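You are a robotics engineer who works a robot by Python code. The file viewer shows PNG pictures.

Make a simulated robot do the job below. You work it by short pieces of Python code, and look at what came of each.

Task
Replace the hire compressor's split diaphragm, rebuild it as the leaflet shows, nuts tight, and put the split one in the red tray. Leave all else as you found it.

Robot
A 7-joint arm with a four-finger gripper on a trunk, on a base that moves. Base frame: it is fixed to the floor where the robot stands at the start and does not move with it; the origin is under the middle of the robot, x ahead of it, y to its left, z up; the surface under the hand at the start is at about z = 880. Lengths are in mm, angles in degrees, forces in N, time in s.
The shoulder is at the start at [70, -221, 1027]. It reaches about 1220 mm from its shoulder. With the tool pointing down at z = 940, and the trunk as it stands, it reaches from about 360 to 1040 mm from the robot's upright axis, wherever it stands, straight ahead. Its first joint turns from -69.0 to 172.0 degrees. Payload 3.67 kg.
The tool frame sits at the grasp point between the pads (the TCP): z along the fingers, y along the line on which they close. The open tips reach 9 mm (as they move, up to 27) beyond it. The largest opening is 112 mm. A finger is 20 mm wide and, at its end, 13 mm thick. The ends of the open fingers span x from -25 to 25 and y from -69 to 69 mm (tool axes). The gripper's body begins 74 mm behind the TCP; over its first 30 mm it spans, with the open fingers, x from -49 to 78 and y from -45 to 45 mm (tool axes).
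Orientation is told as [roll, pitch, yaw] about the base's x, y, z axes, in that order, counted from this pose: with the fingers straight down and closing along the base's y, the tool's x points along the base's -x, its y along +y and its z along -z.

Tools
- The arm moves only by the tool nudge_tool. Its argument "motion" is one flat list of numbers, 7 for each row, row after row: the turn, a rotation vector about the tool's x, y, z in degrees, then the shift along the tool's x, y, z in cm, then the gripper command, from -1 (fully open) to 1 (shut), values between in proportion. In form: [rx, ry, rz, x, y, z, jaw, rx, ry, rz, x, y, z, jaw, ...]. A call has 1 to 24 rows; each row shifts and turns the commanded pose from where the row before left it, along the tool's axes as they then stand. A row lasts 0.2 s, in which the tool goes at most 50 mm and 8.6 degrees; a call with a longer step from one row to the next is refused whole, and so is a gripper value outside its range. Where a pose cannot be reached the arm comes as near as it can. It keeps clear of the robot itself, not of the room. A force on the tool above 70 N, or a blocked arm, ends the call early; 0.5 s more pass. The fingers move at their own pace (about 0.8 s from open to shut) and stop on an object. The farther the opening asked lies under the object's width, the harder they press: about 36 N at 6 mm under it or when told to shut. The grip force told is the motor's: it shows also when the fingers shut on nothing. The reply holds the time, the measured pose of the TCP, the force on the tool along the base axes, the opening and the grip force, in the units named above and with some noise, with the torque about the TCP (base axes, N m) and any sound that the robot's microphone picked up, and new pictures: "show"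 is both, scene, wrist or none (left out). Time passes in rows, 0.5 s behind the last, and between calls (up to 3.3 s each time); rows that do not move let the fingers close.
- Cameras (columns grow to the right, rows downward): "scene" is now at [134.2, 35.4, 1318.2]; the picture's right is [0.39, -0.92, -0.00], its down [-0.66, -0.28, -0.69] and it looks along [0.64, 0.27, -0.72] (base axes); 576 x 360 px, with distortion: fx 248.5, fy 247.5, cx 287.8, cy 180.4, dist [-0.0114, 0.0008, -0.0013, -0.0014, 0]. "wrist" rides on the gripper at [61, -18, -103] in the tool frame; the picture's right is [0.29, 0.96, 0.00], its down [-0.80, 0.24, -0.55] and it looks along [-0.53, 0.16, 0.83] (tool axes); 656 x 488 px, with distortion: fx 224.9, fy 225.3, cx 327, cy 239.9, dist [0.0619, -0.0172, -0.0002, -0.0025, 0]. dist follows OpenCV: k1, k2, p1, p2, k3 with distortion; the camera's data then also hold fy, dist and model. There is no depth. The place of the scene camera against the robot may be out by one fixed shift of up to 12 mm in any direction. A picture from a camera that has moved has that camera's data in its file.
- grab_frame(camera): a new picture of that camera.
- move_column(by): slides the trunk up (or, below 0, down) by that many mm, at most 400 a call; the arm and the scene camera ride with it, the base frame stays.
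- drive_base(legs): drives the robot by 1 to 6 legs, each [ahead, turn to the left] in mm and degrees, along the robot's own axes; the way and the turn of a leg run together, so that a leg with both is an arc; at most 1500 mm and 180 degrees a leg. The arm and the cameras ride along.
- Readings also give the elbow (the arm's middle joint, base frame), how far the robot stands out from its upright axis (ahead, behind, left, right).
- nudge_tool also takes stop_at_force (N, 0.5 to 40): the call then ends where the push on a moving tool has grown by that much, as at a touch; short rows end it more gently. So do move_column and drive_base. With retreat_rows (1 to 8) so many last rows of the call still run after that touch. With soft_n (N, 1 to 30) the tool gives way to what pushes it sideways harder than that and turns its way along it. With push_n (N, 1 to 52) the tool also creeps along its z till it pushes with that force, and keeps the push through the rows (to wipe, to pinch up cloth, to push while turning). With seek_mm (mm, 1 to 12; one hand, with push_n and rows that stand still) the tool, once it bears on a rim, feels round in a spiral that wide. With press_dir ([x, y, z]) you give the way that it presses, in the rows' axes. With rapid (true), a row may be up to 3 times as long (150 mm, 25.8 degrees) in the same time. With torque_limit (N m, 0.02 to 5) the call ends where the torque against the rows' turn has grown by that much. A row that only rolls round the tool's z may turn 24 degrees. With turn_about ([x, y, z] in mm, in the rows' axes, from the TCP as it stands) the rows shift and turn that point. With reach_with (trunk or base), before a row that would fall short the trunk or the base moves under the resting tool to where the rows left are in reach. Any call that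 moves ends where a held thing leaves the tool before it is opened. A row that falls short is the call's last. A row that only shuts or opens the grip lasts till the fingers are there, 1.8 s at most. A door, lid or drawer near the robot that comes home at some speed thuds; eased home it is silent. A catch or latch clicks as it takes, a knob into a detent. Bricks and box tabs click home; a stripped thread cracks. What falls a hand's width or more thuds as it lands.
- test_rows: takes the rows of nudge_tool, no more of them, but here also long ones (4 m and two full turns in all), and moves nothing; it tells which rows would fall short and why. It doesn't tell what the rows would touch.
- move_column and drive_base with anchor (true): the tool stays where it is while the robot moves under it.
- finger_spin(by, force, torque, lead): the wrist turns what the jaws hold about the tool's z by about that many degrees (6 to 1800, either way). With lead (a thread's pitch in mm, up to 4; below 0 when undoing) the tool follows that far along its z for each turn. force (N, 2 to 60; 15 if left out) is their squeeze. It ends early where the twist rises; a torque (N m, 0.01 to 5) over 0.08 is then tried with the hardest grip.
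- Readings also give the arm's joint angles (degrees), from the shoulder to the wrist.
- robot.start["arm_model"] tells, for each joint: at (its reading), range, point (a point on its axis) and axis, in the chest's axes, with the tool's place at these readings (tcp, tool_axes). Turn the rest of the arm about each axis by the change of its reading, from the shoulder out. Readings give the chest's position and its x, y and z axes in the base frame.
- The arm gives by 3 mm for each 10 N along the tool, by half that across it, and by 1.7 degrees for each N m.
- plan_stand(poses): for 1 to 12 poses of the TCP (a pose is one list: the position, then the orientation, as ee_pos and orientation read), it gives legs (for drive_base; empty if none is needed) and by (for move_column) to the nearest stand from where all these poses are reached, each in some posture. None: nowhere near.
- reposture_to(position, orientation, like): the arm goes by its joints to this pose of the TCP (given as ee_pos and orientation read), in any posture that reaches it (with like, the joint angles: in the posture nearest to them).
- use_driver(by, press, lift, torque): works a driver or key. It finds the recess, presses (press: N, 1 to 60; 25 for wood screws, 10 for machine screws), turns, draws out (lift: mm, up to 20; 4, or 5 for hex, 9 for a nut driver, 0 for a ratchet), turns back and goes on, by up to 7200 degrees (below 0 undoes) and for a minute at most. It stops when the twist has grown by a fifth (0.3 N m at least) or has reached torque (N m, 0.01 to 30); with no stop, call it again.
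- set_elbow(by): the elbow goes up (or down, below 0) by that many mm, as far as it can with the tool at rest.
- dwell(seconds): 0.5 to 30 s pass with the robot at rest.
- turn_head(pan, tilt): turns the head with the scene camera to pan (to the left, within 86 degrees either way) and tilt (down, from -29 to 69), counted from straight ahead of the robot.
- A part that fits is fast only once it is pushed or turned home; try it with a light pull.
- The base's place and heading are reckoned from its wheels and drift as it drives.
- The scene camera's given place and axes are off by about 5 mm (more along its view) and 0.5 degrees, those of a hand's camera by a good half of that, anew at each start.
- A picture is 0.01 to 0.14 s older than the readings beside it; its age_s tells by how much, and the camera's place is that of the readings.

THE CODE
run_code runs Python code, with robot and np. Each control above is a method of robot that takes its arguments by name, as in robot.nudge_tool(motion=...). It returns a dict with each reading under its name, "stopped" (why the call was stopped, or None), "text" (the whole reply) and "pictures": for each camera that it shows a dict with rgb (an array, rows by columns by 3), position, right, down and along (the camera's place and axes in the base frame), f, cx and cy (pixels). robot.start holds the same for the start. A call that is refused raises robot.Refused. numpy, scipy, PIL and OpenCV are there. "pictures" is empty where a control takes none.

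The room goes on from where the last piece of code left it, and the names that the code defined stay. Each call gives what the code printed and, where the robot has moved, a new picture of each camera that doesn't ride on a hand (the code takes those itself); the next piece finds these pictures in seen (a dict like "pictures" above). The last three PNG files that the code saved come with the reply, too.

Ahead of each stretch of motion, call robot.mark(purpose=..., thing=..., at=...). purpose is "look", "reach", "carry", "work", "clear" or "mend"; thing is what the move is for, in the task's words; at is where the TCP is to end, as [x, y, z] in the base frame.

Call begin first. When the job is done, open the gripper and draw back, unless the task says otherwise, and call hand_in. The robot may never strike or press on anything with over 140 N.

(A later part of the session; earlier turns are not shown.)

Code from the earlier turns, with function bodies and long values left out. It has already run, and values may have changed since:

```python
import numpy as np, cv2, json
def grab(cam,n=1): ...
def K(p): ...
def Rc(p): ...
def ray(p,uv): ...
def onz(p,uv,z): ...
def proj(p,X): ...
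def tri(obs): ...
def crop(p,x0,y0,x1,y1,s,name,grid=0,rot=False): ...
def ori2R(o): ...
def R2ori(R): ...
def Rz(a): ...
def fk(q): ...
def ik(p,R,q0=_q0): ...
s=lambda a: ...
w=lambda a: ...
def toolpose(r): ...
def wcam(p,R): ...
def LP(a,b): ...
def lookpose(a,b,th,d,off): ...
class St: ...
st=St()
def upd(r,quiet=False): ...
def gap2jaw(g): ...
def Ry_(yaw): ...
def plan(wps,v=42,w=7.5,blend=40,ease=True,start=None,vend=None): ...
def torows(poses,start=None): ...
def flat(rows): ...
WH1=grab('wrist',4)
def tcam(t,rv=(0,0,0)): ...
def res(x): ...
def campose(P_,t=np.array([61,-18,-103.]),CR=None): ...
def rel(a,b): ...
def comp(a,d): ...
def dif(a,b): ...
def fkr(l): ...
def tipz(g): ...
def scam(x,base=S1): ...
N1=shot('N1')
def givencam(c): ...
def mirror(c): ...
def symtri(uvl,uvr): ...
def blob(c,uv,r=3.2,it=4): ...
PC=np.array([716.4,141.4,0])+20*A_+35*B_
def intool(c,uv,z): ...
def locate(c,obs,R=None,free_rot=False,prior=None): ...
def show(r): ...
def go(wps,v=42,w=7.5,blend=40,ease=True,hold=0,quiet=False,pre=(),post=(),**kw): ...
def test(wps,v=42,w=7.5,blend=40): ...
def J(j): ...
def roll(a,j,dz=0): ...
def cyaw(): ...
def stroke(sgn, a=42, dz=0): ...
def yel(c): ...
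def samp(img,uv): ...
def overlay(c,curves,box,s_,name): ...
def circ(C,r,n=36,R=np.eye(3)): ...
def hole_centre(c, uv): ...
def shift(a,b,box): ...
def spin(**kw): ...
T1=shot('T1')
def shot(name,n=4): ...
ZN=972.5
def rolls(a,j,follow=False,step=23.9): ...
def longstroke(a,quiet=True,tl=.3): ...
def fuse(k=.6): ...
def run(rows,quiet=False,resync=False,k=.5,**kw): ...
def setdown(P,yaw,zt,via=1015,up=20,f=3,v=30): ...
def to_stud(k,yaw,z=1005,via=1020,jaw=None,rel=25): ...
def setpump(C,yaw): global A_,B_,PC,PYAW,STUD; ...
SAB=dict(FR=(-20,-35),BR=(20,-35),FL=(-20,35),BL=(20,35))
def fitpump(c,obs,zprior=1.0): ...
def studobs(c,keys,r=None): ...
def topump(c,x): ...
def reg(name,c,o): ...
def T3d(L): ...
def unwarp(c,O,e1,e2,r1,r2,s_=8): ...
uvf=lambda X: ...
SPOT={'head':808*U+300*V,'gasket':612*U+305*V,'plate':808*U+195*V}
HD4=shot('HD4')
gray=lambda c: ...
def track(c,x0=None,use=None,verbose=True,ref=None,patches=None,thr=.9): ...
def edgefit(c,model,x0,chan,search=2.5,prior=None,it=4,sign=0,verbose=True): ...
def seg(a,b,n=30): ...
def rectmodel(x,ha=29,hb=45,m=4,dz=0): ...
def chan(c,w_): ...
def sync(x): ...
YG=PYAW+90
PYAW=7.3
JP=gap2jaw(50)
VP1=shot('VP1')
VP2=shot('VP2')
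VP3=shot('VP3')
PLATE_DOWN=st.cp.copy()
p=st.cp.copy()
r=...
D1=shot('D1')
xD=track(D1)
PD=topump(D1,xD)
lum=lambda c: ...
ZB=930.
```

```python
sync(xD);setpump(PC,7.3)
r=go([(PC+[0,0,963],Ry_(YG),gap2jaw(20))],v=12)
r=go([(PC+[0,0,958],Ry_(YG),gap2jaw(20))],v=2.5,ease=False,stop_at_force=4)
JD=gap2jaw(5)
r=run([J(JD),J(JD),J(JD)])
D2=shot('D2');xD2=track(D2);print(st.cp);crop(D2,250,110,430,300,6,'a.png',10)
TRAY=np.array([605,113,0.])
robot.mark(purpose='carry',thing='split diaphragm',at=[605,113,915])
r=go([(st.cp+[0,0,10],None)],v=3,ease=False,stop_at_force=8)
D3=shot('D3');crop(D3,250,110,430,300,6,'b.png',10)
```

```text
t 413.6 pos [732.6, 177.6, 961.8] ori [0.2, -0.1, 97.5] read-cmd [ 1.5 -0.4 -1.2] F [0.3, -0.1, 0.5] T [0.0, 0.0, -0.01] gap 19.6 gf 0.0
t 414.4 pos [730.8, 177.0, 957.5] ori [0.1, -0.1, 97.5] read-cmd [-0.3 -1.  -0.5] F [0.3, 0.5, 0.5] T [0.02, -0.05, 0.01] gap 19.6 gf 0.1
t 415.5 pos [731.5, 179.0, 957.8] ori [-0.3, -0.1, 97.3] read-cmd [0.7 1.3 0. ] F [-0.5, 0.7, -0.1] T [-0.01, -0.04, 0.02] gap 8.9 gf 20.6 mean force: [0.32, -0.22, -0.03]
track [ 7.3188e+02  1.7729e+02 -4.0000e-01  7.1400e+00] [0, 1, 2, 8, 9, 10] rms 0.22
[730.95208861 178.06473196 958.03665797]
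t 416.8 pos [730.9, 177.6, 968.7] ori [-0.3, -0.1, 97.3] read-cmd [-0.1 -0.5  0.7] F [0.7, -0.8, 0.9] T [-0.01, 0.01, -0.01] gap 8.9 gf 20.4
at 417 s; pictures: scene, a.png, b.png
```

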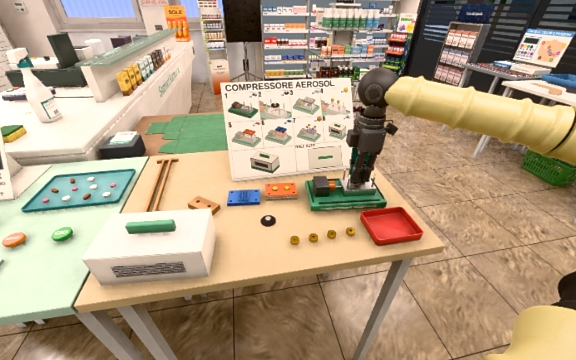

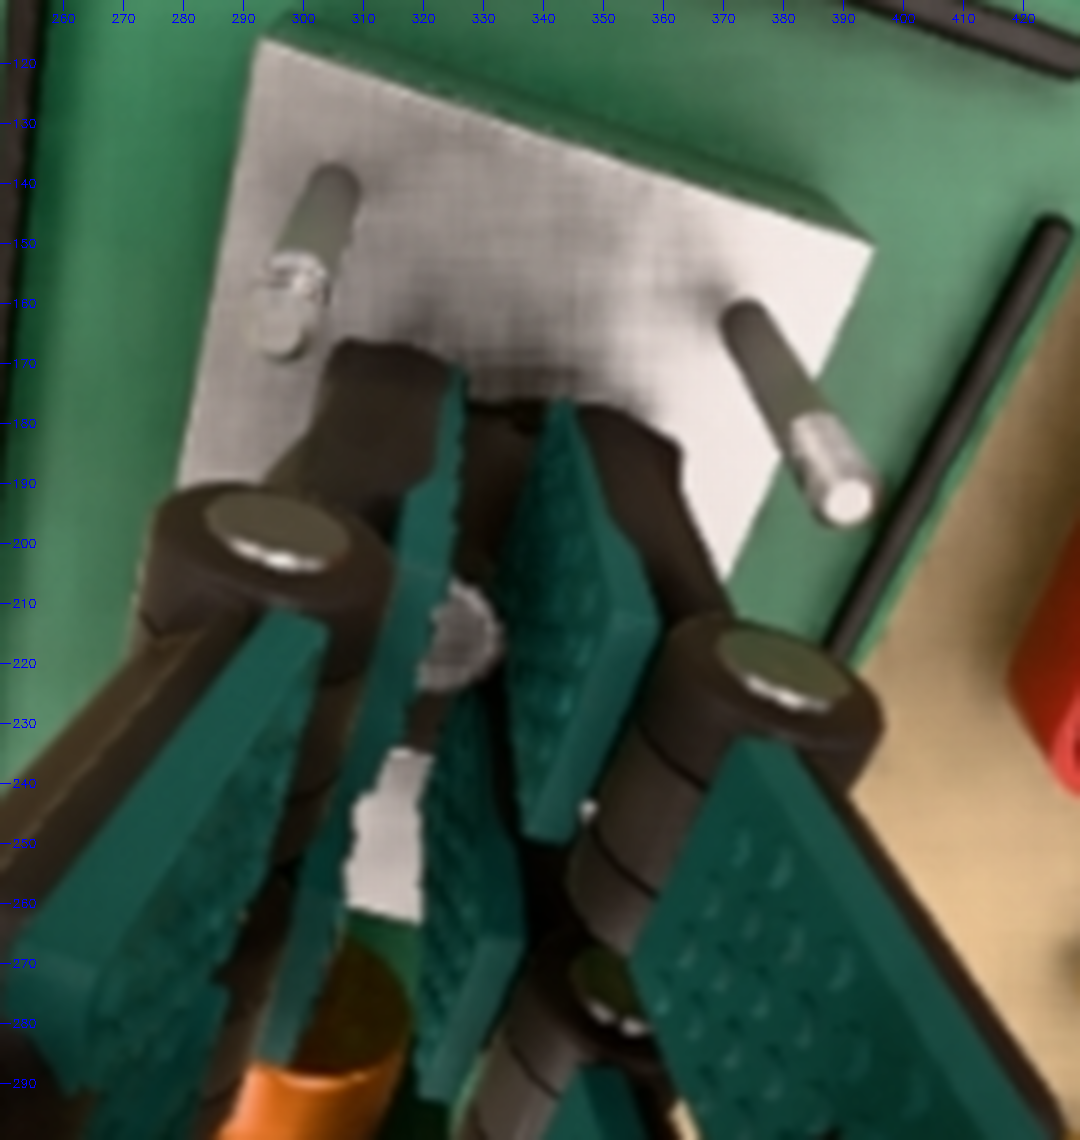

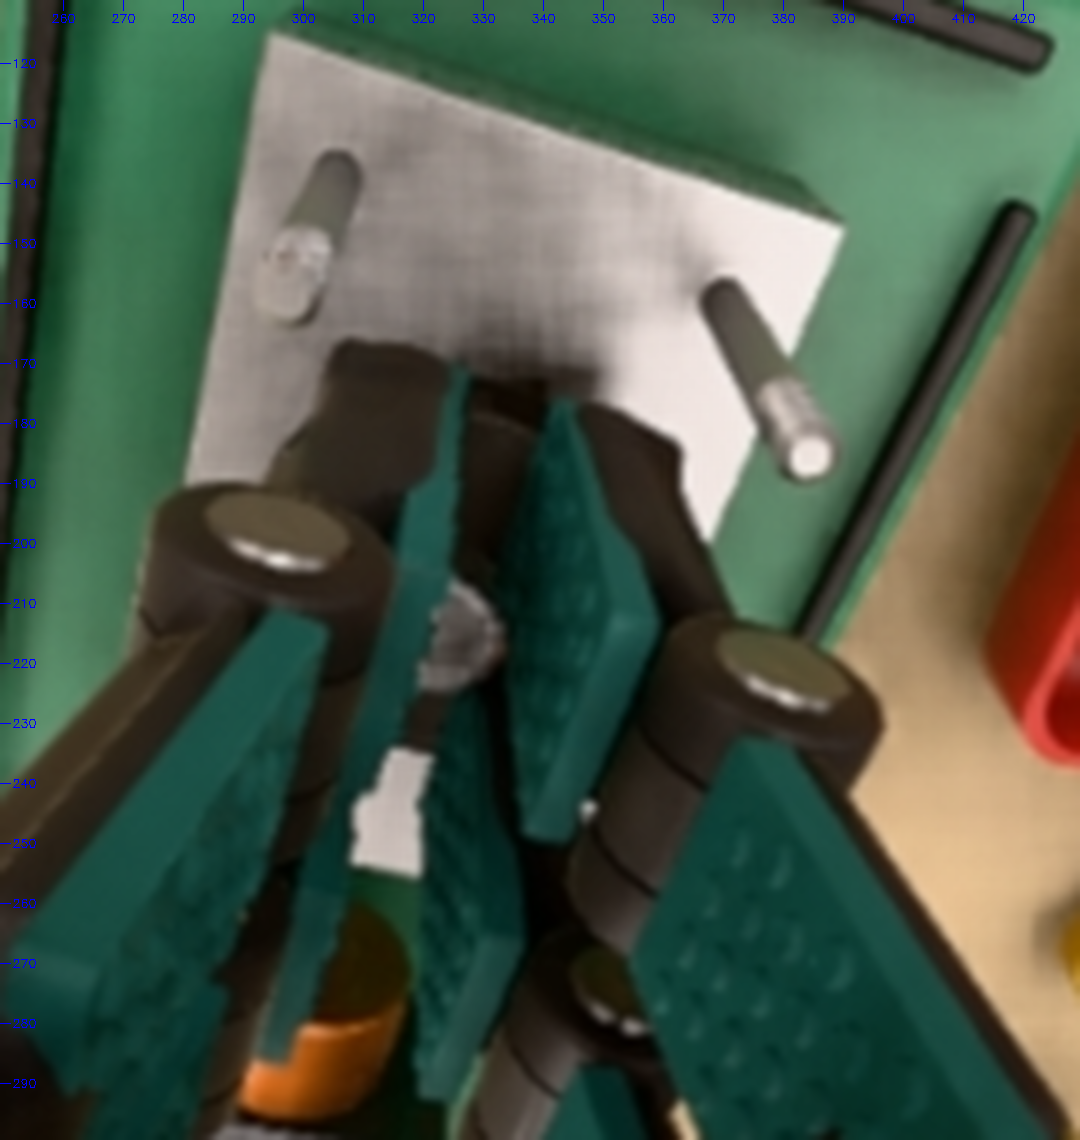

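```python
Rn=Ry_(YG)
wps=[((st.cp[0],st.cp[1],1028),Rn),((TRAY[0],TRAY[1],1020),Rn),((TRAY[0],TRAY[1],921),Rn)]
test(wps,v=28,blend=18)
r=go(wps,v=28,blend=18)
r=go([((TRAY[0],TRAY[1],907),Rn)],v=2,ease=False,stop_at_force=3);print(st.cp,r['joint angles'])
D4=shot('D4');crop(D4,0,0,656,400,2,'a.png',20)
```

```text
12 every row is in reach
t 419.6 pos [603.6, 111.8, 922.3] ori [0.0, 0.3, 97.5] read-cmd [-1.4 -1.2  1.3] F [-0.7, -0.1, 0.6] T [-0.01, 0.0, -0.01] gap 8.9 gf 20.1
t 421.2 pos [605.7, 112.7, 914.5] ori [-0.1, 0.3, 97.5] read-cmd [ 1.2 -0.2  0.1] F [0.4, -0.1, 1.6] T [-0.01, 0.0, -0.02] gap 8.9 gf 20.3 stopped in row 6: the force on the tool changed by as much as was asked; the commanded pose now lies on the row's line, as far along as the tool got
[604.92357543 112.82857678 914.80468854] [143.6, 98.5, 56.3, 135.7, -80.9, -108.7, -28.9]
at 421 s; pictures: scene, a.png
```

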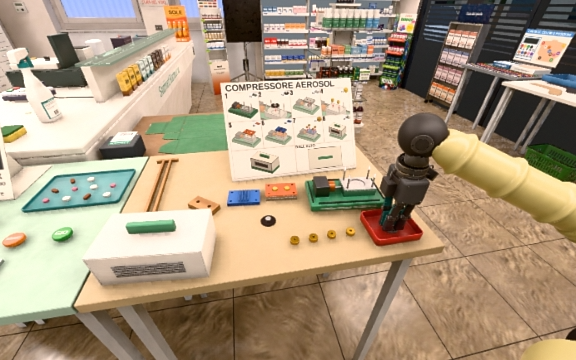

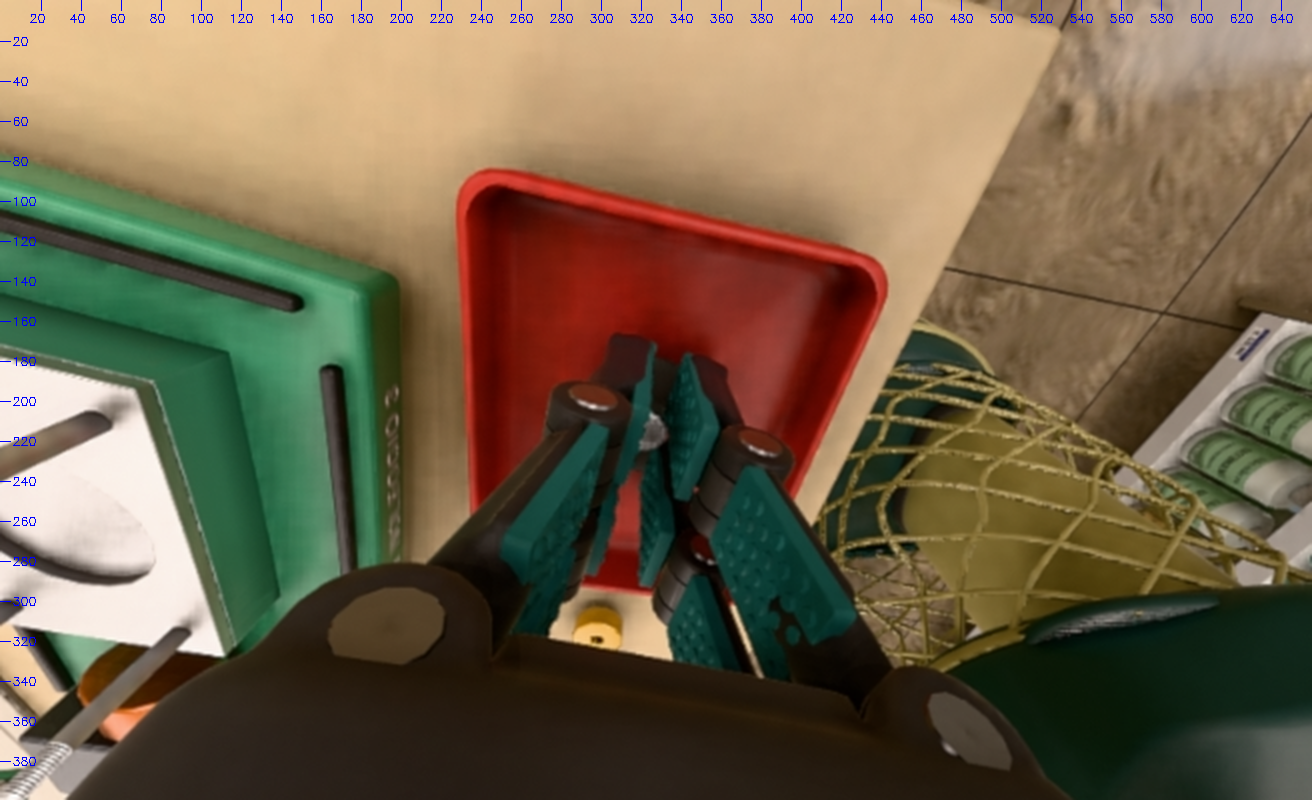

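```python
ND=np.array([617.5,418.8,0])
robot.mark(purpose='reach',thing='new diaphragm',at=[617.5,418.8,910.5])
p=st.cp.copy()
r=go([((p[0],p[1],962),None,gap2jaw(24)),(ND+[0,0,958],None,gap2jaw(32)),(ND+[0,0,926],None)],v=38,blend=22,pre=[J(gap2jaw(20))])
E1=shot('E1');crop(E1,250,110,430,300,6,'a.png',10)
def disc(c,z=882.3,x0=None):
    x0=ND if x0 is None else x0
    return edgefit(c,lambda x:[circ([x[0],x[1],z],x[2],72)],[x0[0],x0[1],20],chan(c,(1,0,0)),search=3,sign=0)
xe=disc(E1)
```

```text
t 424.7 pos [615.5, 418.7, 927.0] ori [0.1, 0.0, 97.3] read-cmd [-2.  -0.1  1. ] F [-0.1, 0.3, 1.1] T [-0.01, -0.01, 0.0] gap 31.5 gf 0.1
edge [617.9  419.44  20.07] n 56 mad 0.1
at 425 s; pictures: scene, a.png
```

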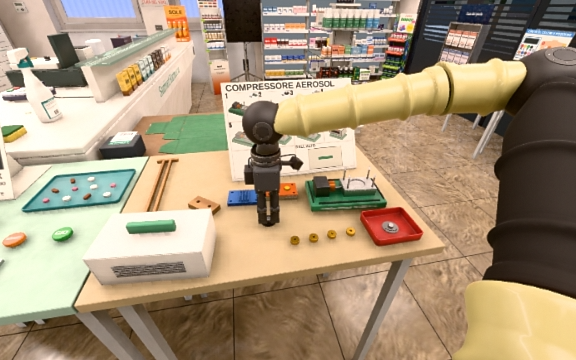

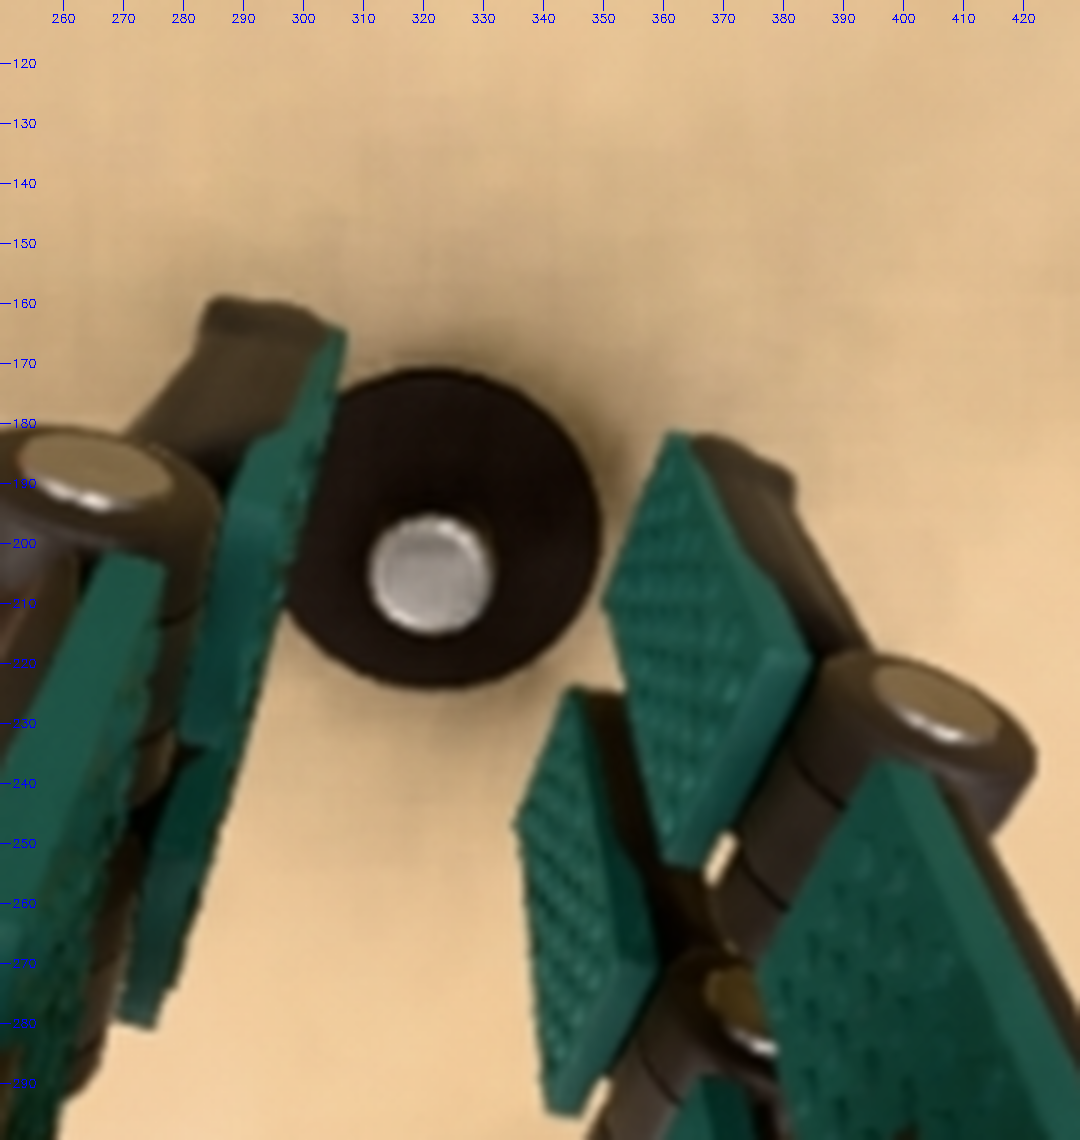

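```python
print([onz(E1,(321.4,205),z).round(2) for z in(890,891,892)])
ND=np.array([xe[0],xe[1],0])
r=go([(ND+[0,0,911.5],Rn,gap2jaw(20))],v=5,stop_at_force=4)
r=run([J(JD),J(JD),J(JD)])
E2=shot('E2');crop(E2,270,140,390,270,7,'a.png',10)
robot.mark(purpose='carry',thing='new diaphragm',at=[PC[0],PC[1],958])
wps=[((st.cp[0],st.cp[1],1030),Rn),(PC+[0,0,1026],Rn),(PC+[0,0,968],Rn)]
r=go(wps[:2]+[(PC+[0,0,1008],Rn)],v=32,blend=22)
r=go(wps[2:],v=12)
E3=shot('E3');xE=track(E3);print(st.cp);crop(E3,250,110,430,300,6,'b.png',10)
```

```text
[array([617.68, 419.83, 890.  ]), array([617.85, 419.4 , 891.  ]), array([618.02, 418.96, 892.  ])]
t 426.0 pos [619.4, 418.5, 911.3] ori [-0.1, -0.1, 97.3] read-cmd [ 1.5 -0.9 -0.2] F [-0.6, -0.1, 0.7] T [0.01, 0.01, -0.01] gap 19.5 gf 0.0
t 427.0 pos [617.9, 419.2, 912.4] ori [-0.1, -0.1, 97.3] read-cmd [-0.6 -0.1  1.2] F [0.8, 0.1, 0.2] T [0.0, -0.04, 0.01] gap 9.5 gf 21.5 mean force: [-0.01, -0.17, 0.22]
t 430.3 pos [731.6, 179.3, 1008.5] ori [0.0, 0.2, 97.3] read-cmd [0.5 1.3 0.5] F [-0.9, 0.9, 1.0] T [-0.06, 0.01, -0.02] gap 8.8 gf 20.9
t 431.6 pos [732.5, 177.7, 968.6] ori [0.0, 0.2, 97.3] read-cmd [ 1.4 -0.3  0.6] F [0.9, -0.6, -0.1] T [0.01, -0.01, -0.03] gap 8.8 gf 20.9
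track [ 7.3138e+02  1.7742e+02 -4.7000e-01  7.0600e+00] [0, 1, 2, 8, 9, 10] rms 0.42
[731.54824647 178.01020743 968.15194555]
at 432 s; pictures: scene, a.png, b.png
```

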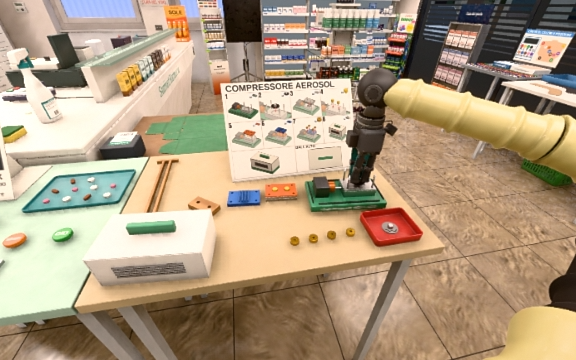

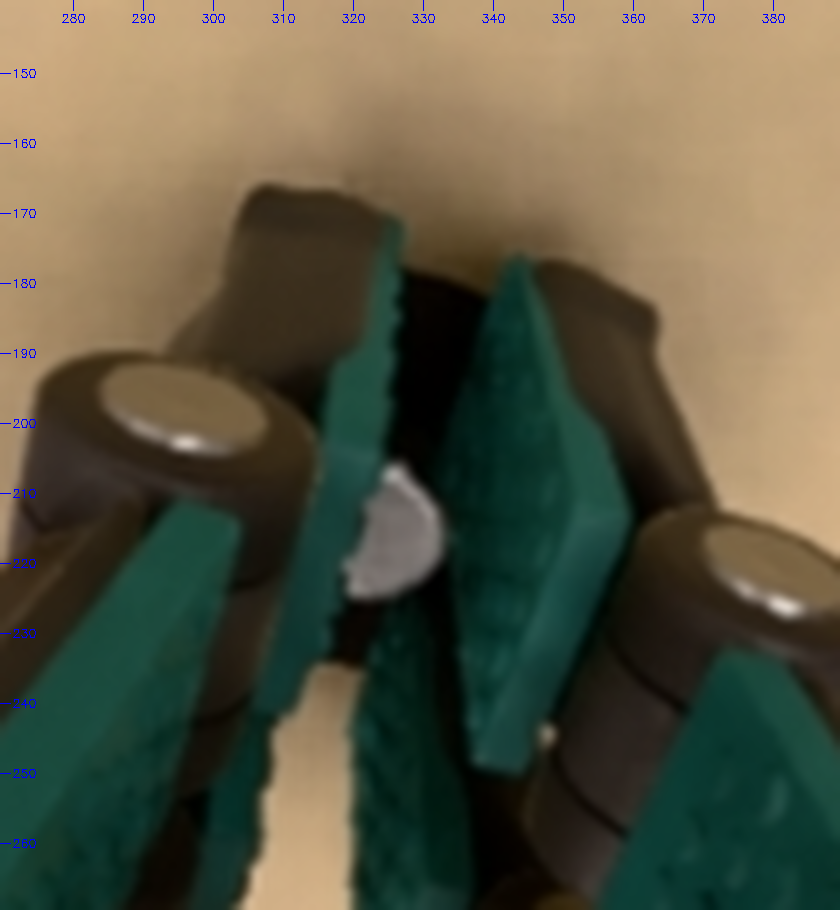

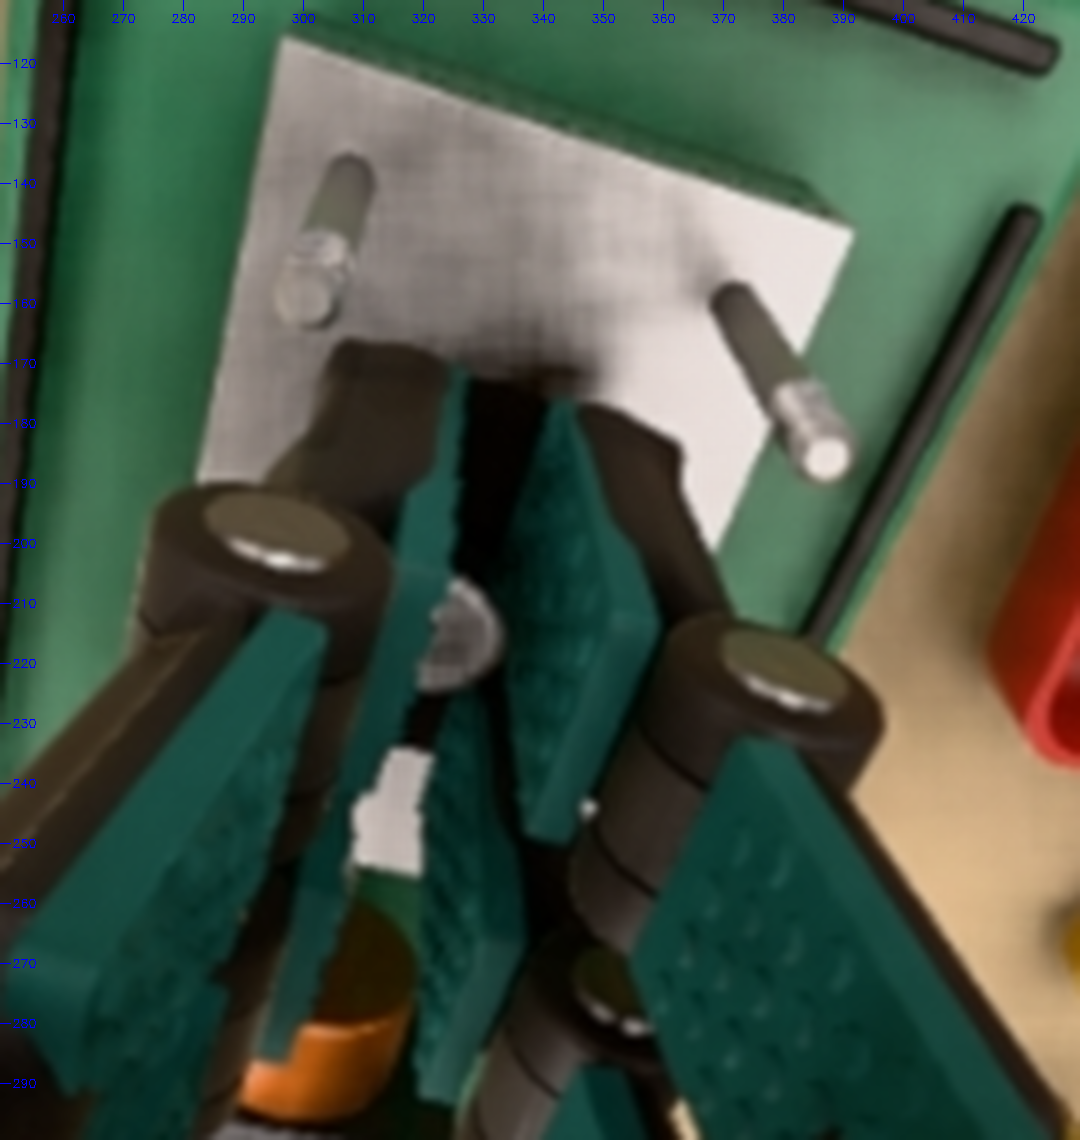

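```python
def blockmodel(x):
    R=Rz(x[3]);C=np.array(x[:3])
    return [seg(a,b)@R.T+C for a,b in[((-25,-45,0),(25,-45,0)),((29,-42,0),(29,-12,0)),((-29,-30,0),(-29,-42,0)),((-29,-5,0),(-29,-14,0))]]
def blockfit(c,x):
    y=edgefit(c,blockmodel,[x[0],x[1],929.5+x[2],x[3]],chan(c,(1,0,0)),search=2.5,prior=[10,10,.3,.3])
    p,R=c['tool'];q=p+R[:,2]*30
    off=Rz(-y[3])@(q-y[:3]);print('  disc centre vs block (a,b,z)',off.round(2));return y,off
for n,c in(('D2',D2),('D3',D3),('E3',E3)):
    print(n);x=track(c);y,off=blockfit(c,x)
    print('  by lips',(Rz(-x[3])@(c['tool'][0]+c['tool'][1][:,2]*30-[x[0],x[1],x[2]])).round(2))
```

```text
D2
track [ 7.3188e+02  1.7729e+02 -4.0000e-01  7.1400e+00] [0, 1, 2, 8, 9, 10] rms 0.22
edge [731.67 177.29 929.06   7.33] n 105 mad 0.1
  disc centre vs block (a,b,z) [-0.46  0.91 -1.02]
  by lips [-6.7000e-01  9.3000e-01  9.2844e+02]
D3
track [ 7.3202e+02  1.7800e+02 -9.0000e-02  7.1200e+00] [0, 1, 2, 8, 9, 10] rms 0.27
edge [731.84 178.01 929.39   7.35] n 104 mad 0.1
  disc centre vs block (a,b,z) [-0.78  0.35  8.76]
  by lips [-9.5000e-01  3.8000e-01  9.3824e+02]
E3
track [ 7.3138e+02  1.7742e+02 -4.7000e-01  7.0600e+00] [0, 1, 2, 8, 9, 10] rms 0.42
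edge [731.16 177.5  929.07   7.3 ] n 107 mad 0.09
  disc centre vs block (a,b,z) [0.45 0.35 9.09]
  by lips [2.4000e-01 4.6000e-01 9.3862e+02]
at 432 s; pictures: none, as the robot has not moved
```

```python
def corr(off,tgt,dz): 
    d=Rz(PYAW)@np.array([tgt[0]-off[0],tgt[1]-off[1],0]);return st.cp+d+[0,0,dz]
r=go([(corr(off,(-.1,.3),-5.8),Rn)],v=3,k=0)
E4=shot('E4');x=track(E4);y,off=blockfit(E4,x)
```

```text
t 432.7 pos [730.7, 177.5, 962.3] ori [0.0, 0.2, 97.3] read-cmd [-0.3 -0.4 -0.1] F [0.1, 0.0, -0.4] T [0.01, -0.01, -0.01] gap 8.8 gf 20.9
track [ 7.3115e+02  1.7813e+02 -2.7000e-01  7.1500e+00] [0, 1, 2, 8, 9, 10] rms 0.25
edge [730.92 178.22 929.39   7.34] n 104 mad 0.1
  disc centre vs block (a,b,z) [ 0.04 -0.44  2.96]
at 433 s; pictures: scene
```

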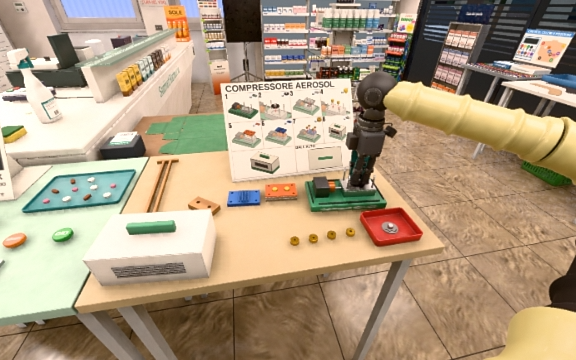

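```python
p1=corr(off,(0,.2),-1)
r=go([(p1,Rn),(p1+[0,0,-5],Rn)],v=1,ease=False,blend=0,stop_at_force=4,k=0)
E5=shot('E5');x=track(E5);y,off=blockfit(E5,x);crop(E5,250,110,430,300,6,'b.png',10)
```

```text
t 434.7 pos [730.4, 179.4, 956.7] ori [0.0, 0.2, 97.3] read-cmd [-0.5  0.9 -0. ] F [1.5, 2.0, 1.8] T [0.03, -0.07, -0.01] gap 8.8 gf 20.6 stopped in row 7: the force on the tool changed by as much as was asked; the commanded pose now lies on the row's line, as far along as the tool got
track [731.4  177.17  -1.18   7.16] [0, 1, 2, 8, 9, 10] rms 0.21
edge [731.16 177.21 928.32   7.34] n 106 mad 0.1
  disc centre vs block (a,b,z) [-0.11  1.23 -1.61]
at 435 s; pictures: scene, b.png
```

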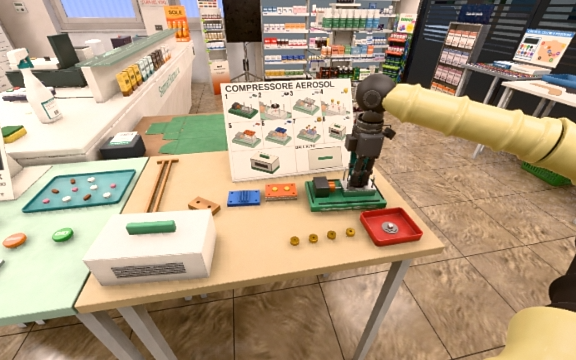

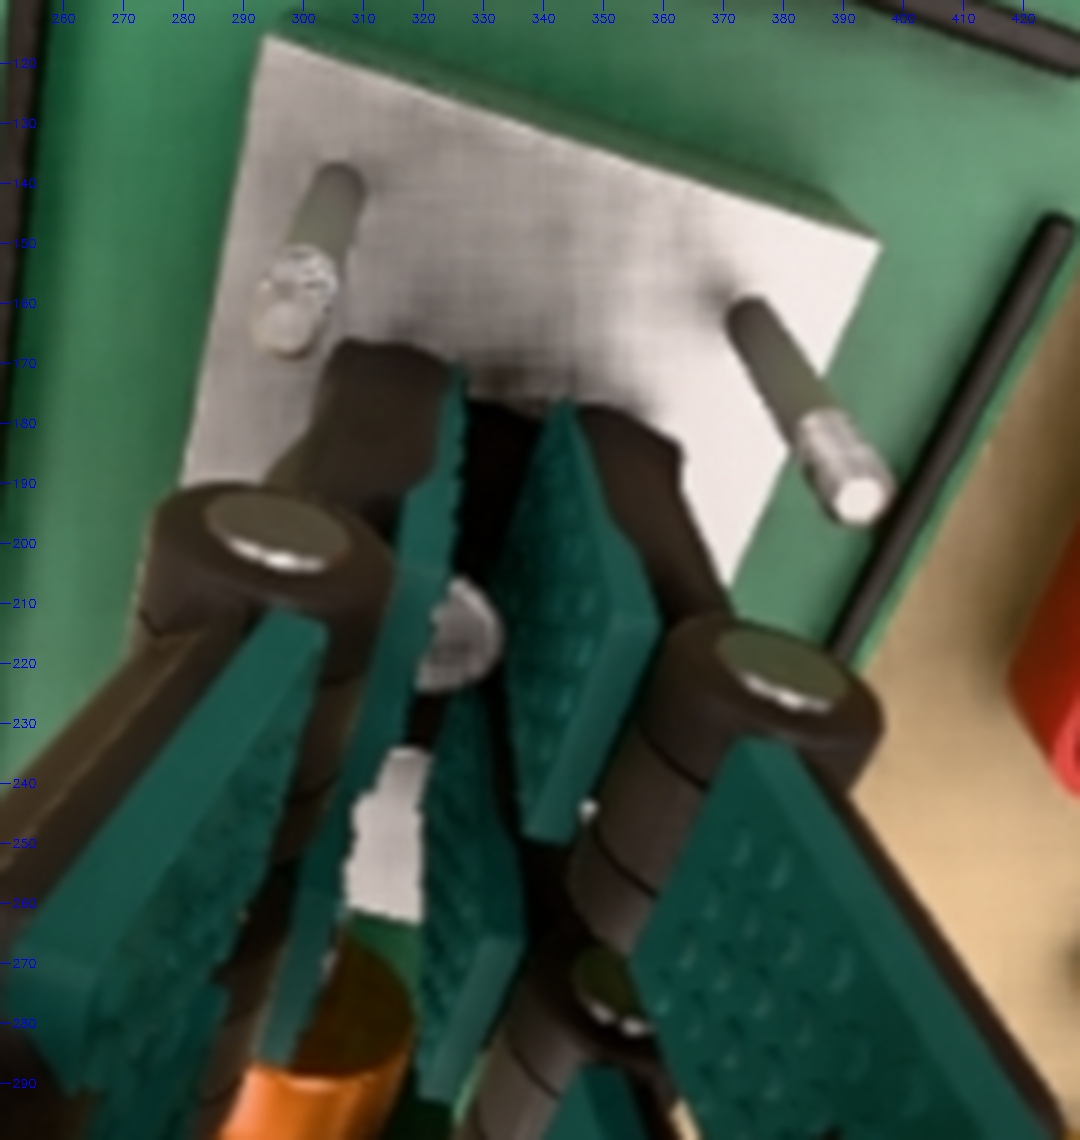

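```python
st.cp[2]-=x[2];setpump(x[:2],7.25)
robot.mark(purpose='clear',thing='new diaphragm',at=[PC[0],PC[1],995])
r=go([((st.cp[0],st.cp[1],968),None,gap2jaw(22)),((st.cp[0],st.cp[1],995),None,gap2jaw(40))],v=15,pre=[J(gap2jaw(20))])
E6=shot('E6');x=track(E6);PE=topump(E6,x);crop(E6,240,90,440,300,6,'a.png',10)
edgefit(PE,lambda x:[circ([x[0],x[1],929.3],x[2],72)],[0,0,20.5],lum(PE),search=3)
for z in (938,939,940): print(onz(PE,blob(E6,proj(PE,[0,0,938.5])[0],4.9),z))
overlay(PE,[(circ([0,0,929.3],20.6),(255,0,0)),(circ([0,0,938.3],7),(255,0,0))],(280,150,370,230),10,'b.png');
```

```text
t 436.9 pos [731.0, 178.5, 994.4] ori [-0.1, 0.3, 97.3] read-cmd [ 0.1 -0.  -0.6] F [0.0, 0.4, 0.1] T [0.03, 0.02, -0.01] gap 39.8 gf 0.1
track [ 7.3194e+02  1.7720e+02 -4.4000e-01  7.2300e+00] [0, 1, 2, 4, 6, 8, 9, 10] rms 0.09
edge [-0.25 -0.1  20.64] n 73 mad 0.1
[  2.24991191   4.27023216 938.        ]
[  2.32960027   3.86789304 939.        ]
[  2.40928863   3.46555391 940.        ]
at 437 s; pictures: scene, a.png, b.png
```

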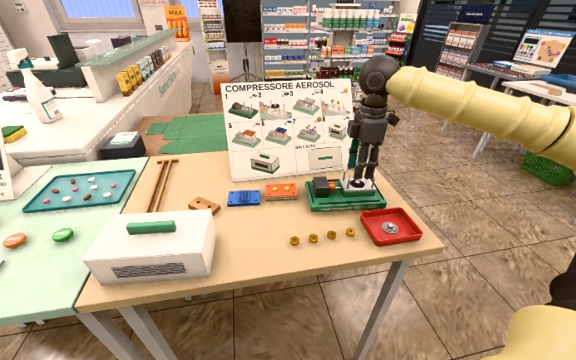

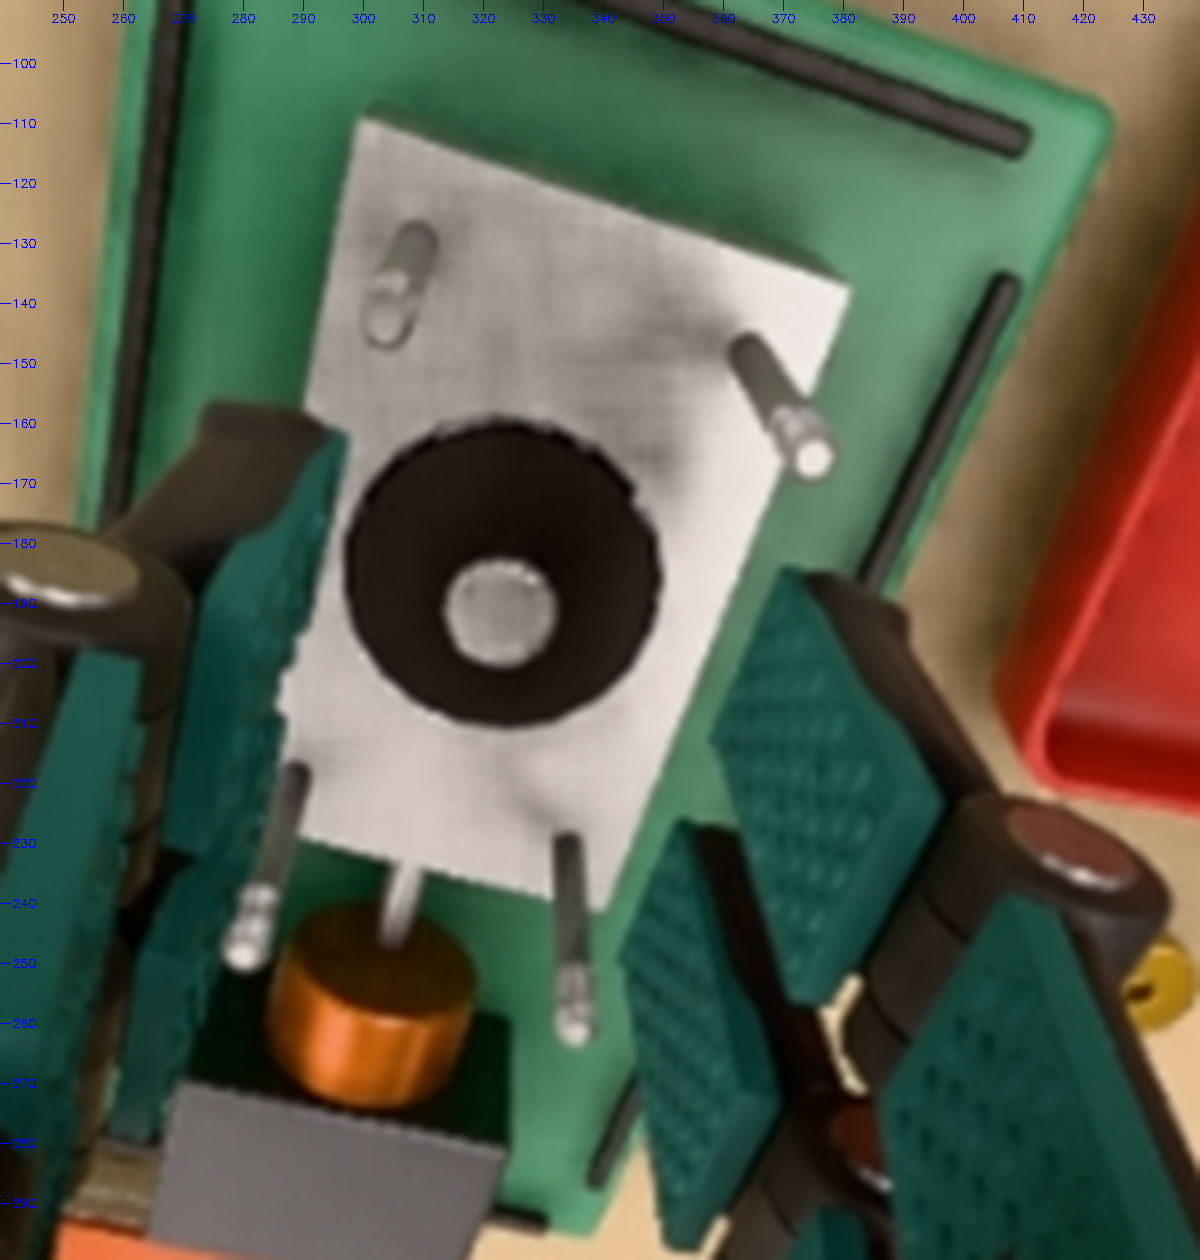

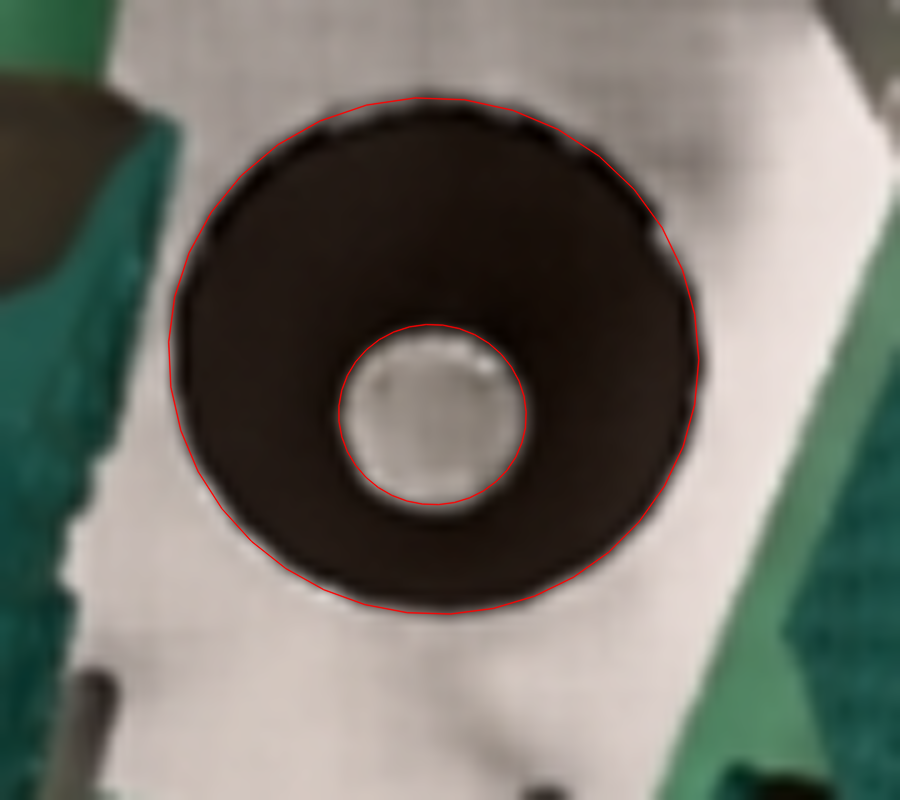

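```python
sync(x);setpump(PC,7.25)
robot.mark(purpose='reach',thing='valve plate with its valves and gasket',at=PLATE_DOWN.tolist())
P=PLATE_DOWN.copy();print(P)
r=go([((st.cp[0],st.cp[1],1022),Rn,gap2jaw(45)),((P[0],P[1],1018),Rn,gap2jaw(70)),((P[0],P[1],932),Rn)],v=36,blend=22)
VQ1=shot('VQ1')
def platefit(c,x0,ch,dz):
    return edgefit(c,lambda x:rectmodel(x,dz=dz),x0,ch,search=3)
xq=platefit(VQ1,[P[0],P[1],899,7.3],chan(VQ1,(1,-1,0)),3.5)
def curves(x,dz=0): return [(L,(0,255,255)) for L in rectmodel(x,dz=dz)]+[(circ(np.array(x[:3])+Rz(x[3])@np.array([a,b,0]),3.25),(0,255,255)) for a,b in SAB.values()]
overlay(VQ1,curves(xq,3.5),(240,90,440,300),6,'a.png');
```

```text
[732.2551991  394.65177371 908.40878375]
t 439.9 pos [731.6, 395.8, 931.5] ori [-0.1, 0.1, 97.3] read-cmd [-0.7  1.1 -0.5] F [0.7, -0.1, 0.5] T [-0.02, 0.02, -0.02] gap 69.8 gf 0.1
edge [732.77 393.74 899.42   7.41] n 120 mad 0.1
at 440 s; pictures: scene, a.png
```

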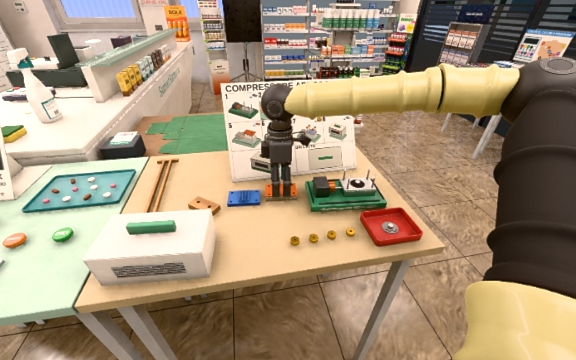

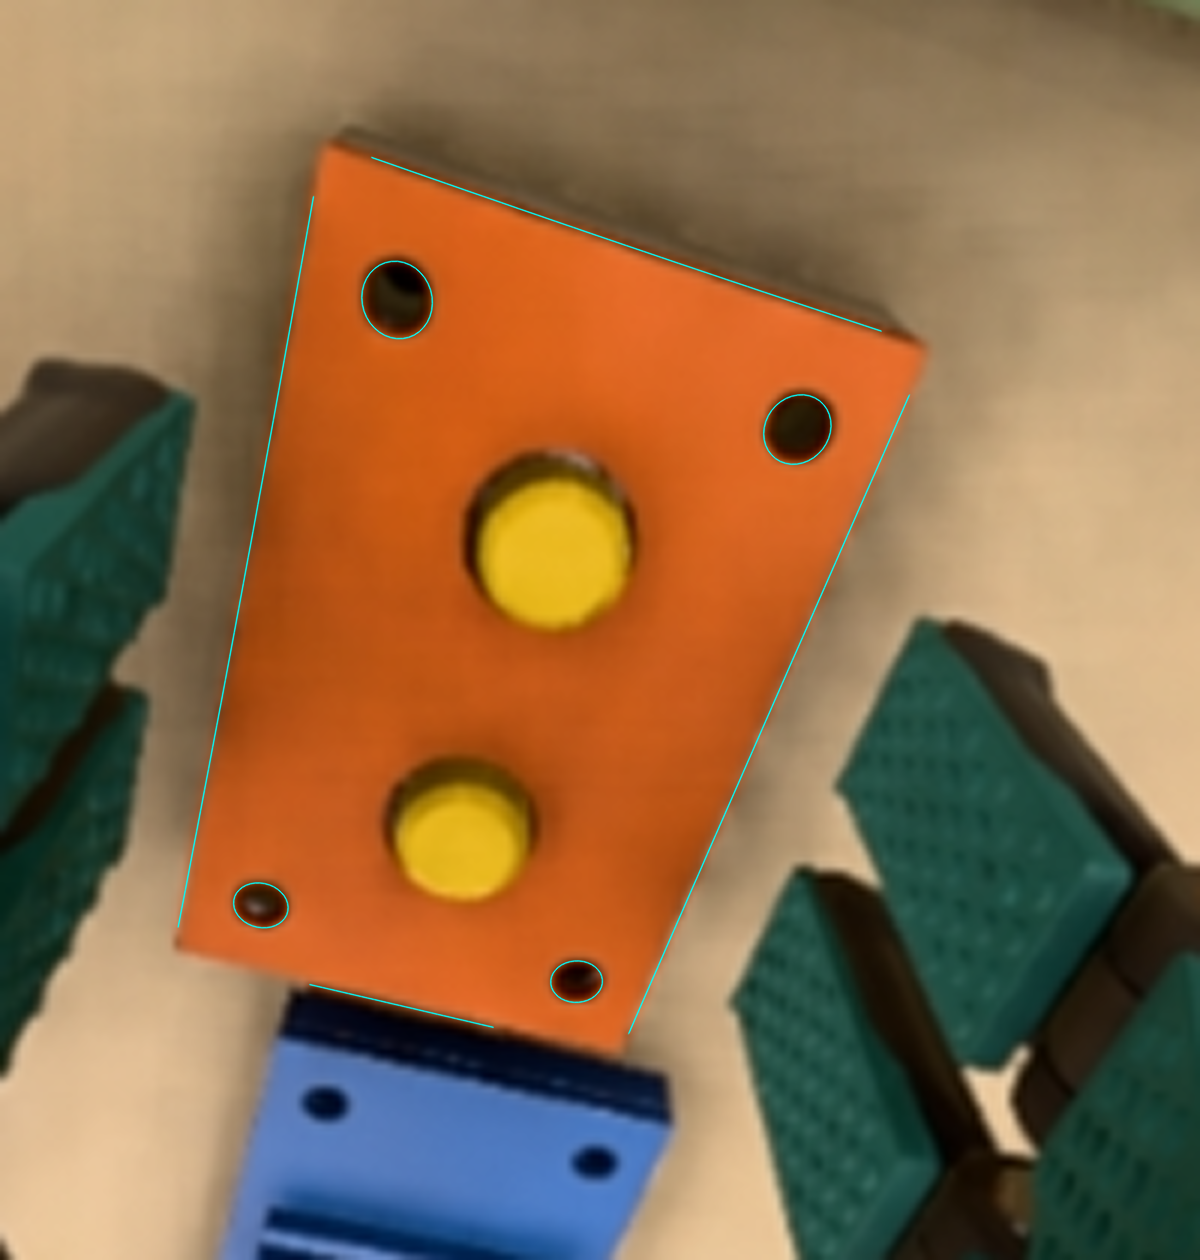

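```python
r=go([((xq[0],xq[1],xq[2]+9.7),Ry_(97.3),gap2jaw(66))],v=10,post=[J(JP),J(JP),J(JP)])
robot.mark(purpose='carry',thing='valve plate with its valves and gasket',at=[PC[0],PC[1],960])
r=go([((st.cp[0],st.cp[1],1028),Rn),(PC+[0,0,1026],Rn),(PC+[0,0,1006],Rn)],v=26,blend=20)
VQ2=shot('VQ2')
def holemodel(x,r_=3.25): return [circ(np.array(x[:3])+Rz(x[3])@np.array([a,b,0]),r_,24) for a,b in SAB.values()]
def held(c,ztop,ch,holes=True,dz=3.5,verbose=False):
    p,R=c['tool'];q=p+R[:,2]*ztop;x0=[q[0],q[1],q[2],R2ori(R)[2]-90]
    y=edgefit(c,lambda x:rectmodel(x,dz=dz)[1:]+(holemodel(x) if holes else []),x0,ch,search=3,verbose=verbose)
    y=edgefit(c,lambda x:rectmodel(x,dz=dz)[1:]+(holemodel(x) if holes else []),y,ch,search=1.5,verbose=verbose)
    x=track(c,verbose=verbose);off=Rz(-x[3])@(y[:3]-x[:3])
    print('  in tool',(R.T@(y[:3]-p)).round(2),' vs pump (a,b,z)',off.round(2),'yaw',round(y[3]-x[3],2));return x,y,off
OR=lambda c:chan(c,(1,-.6,-.2))
for n,c in(('VP1',VP1),('VP2',VP2),('VP3',VP3),('VQ2',VQ2)):
    print(n);x,y,off=held(c,9.7,OR(c),holes=n in('VP3','VQ2'),verbose=n=='VQ2')
overlay(VQ2,curves(y),(240,50,440,310),5,'a.png');
```

```text
t 441.9 pos [732.1, 393.6, 910.2] ori [-0.1, 0.0, 97.3] read-cmd [-0.7 -0.1  1.1] F [-0.5, -0.2, 2.6] T [-0.16, -0.06, 0.0] gap 58.0 gf 35.4 mean force: [-0.28, 0.27, 0.89]
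t 445.3 pos [732.0, 177.7, 1006.4] ori [-0.1, 0.1, 97.4] read-cmd [0.1 0.5 0.4] F [0.6, 0.5, -1.8] T [0.01, -0.02, 0.01] gap 58.0 gf 35.6
VP1
  in tool [ 0.92 -0.37  9.2 ]  vs pump (a,b,z) [ 3.2000e-01 -4.9000e-01  9.5001e+02] yaw -0.01
VP2
  in tool [ 1.41 -0.28  9.09]  vs pump (a,b,z) [ 5.7000e-01 -1.3000e+00  9.6063e+02] yaw -0.06
VP3
  in tool [ 0.86 -0.27  9.48]  vs pump (a,b,z) [ 2.70000e-01 -4.30000e-01  1.00235e+03] yaw -0.09
VQ2
edge [732.16 177.35 995.82   7.32] n 188 mad 0.2
edge [732.16 177.36 995.82   7.31] n 190 mad 0.2
track [ 7.3197e+02  1.7684e+02 -2.8000e-01  7.3000e+00] [0, 1, 2, 5, 6, 8, 9, 10] rms 0.13
  in tool [ 0.05 -0.19  9.94]  vs pump (a,b,z) [2.500e-01 4.900e-01 9.961e+02] yaw 0.01
at 445 s; pictures: scene, a.png
```

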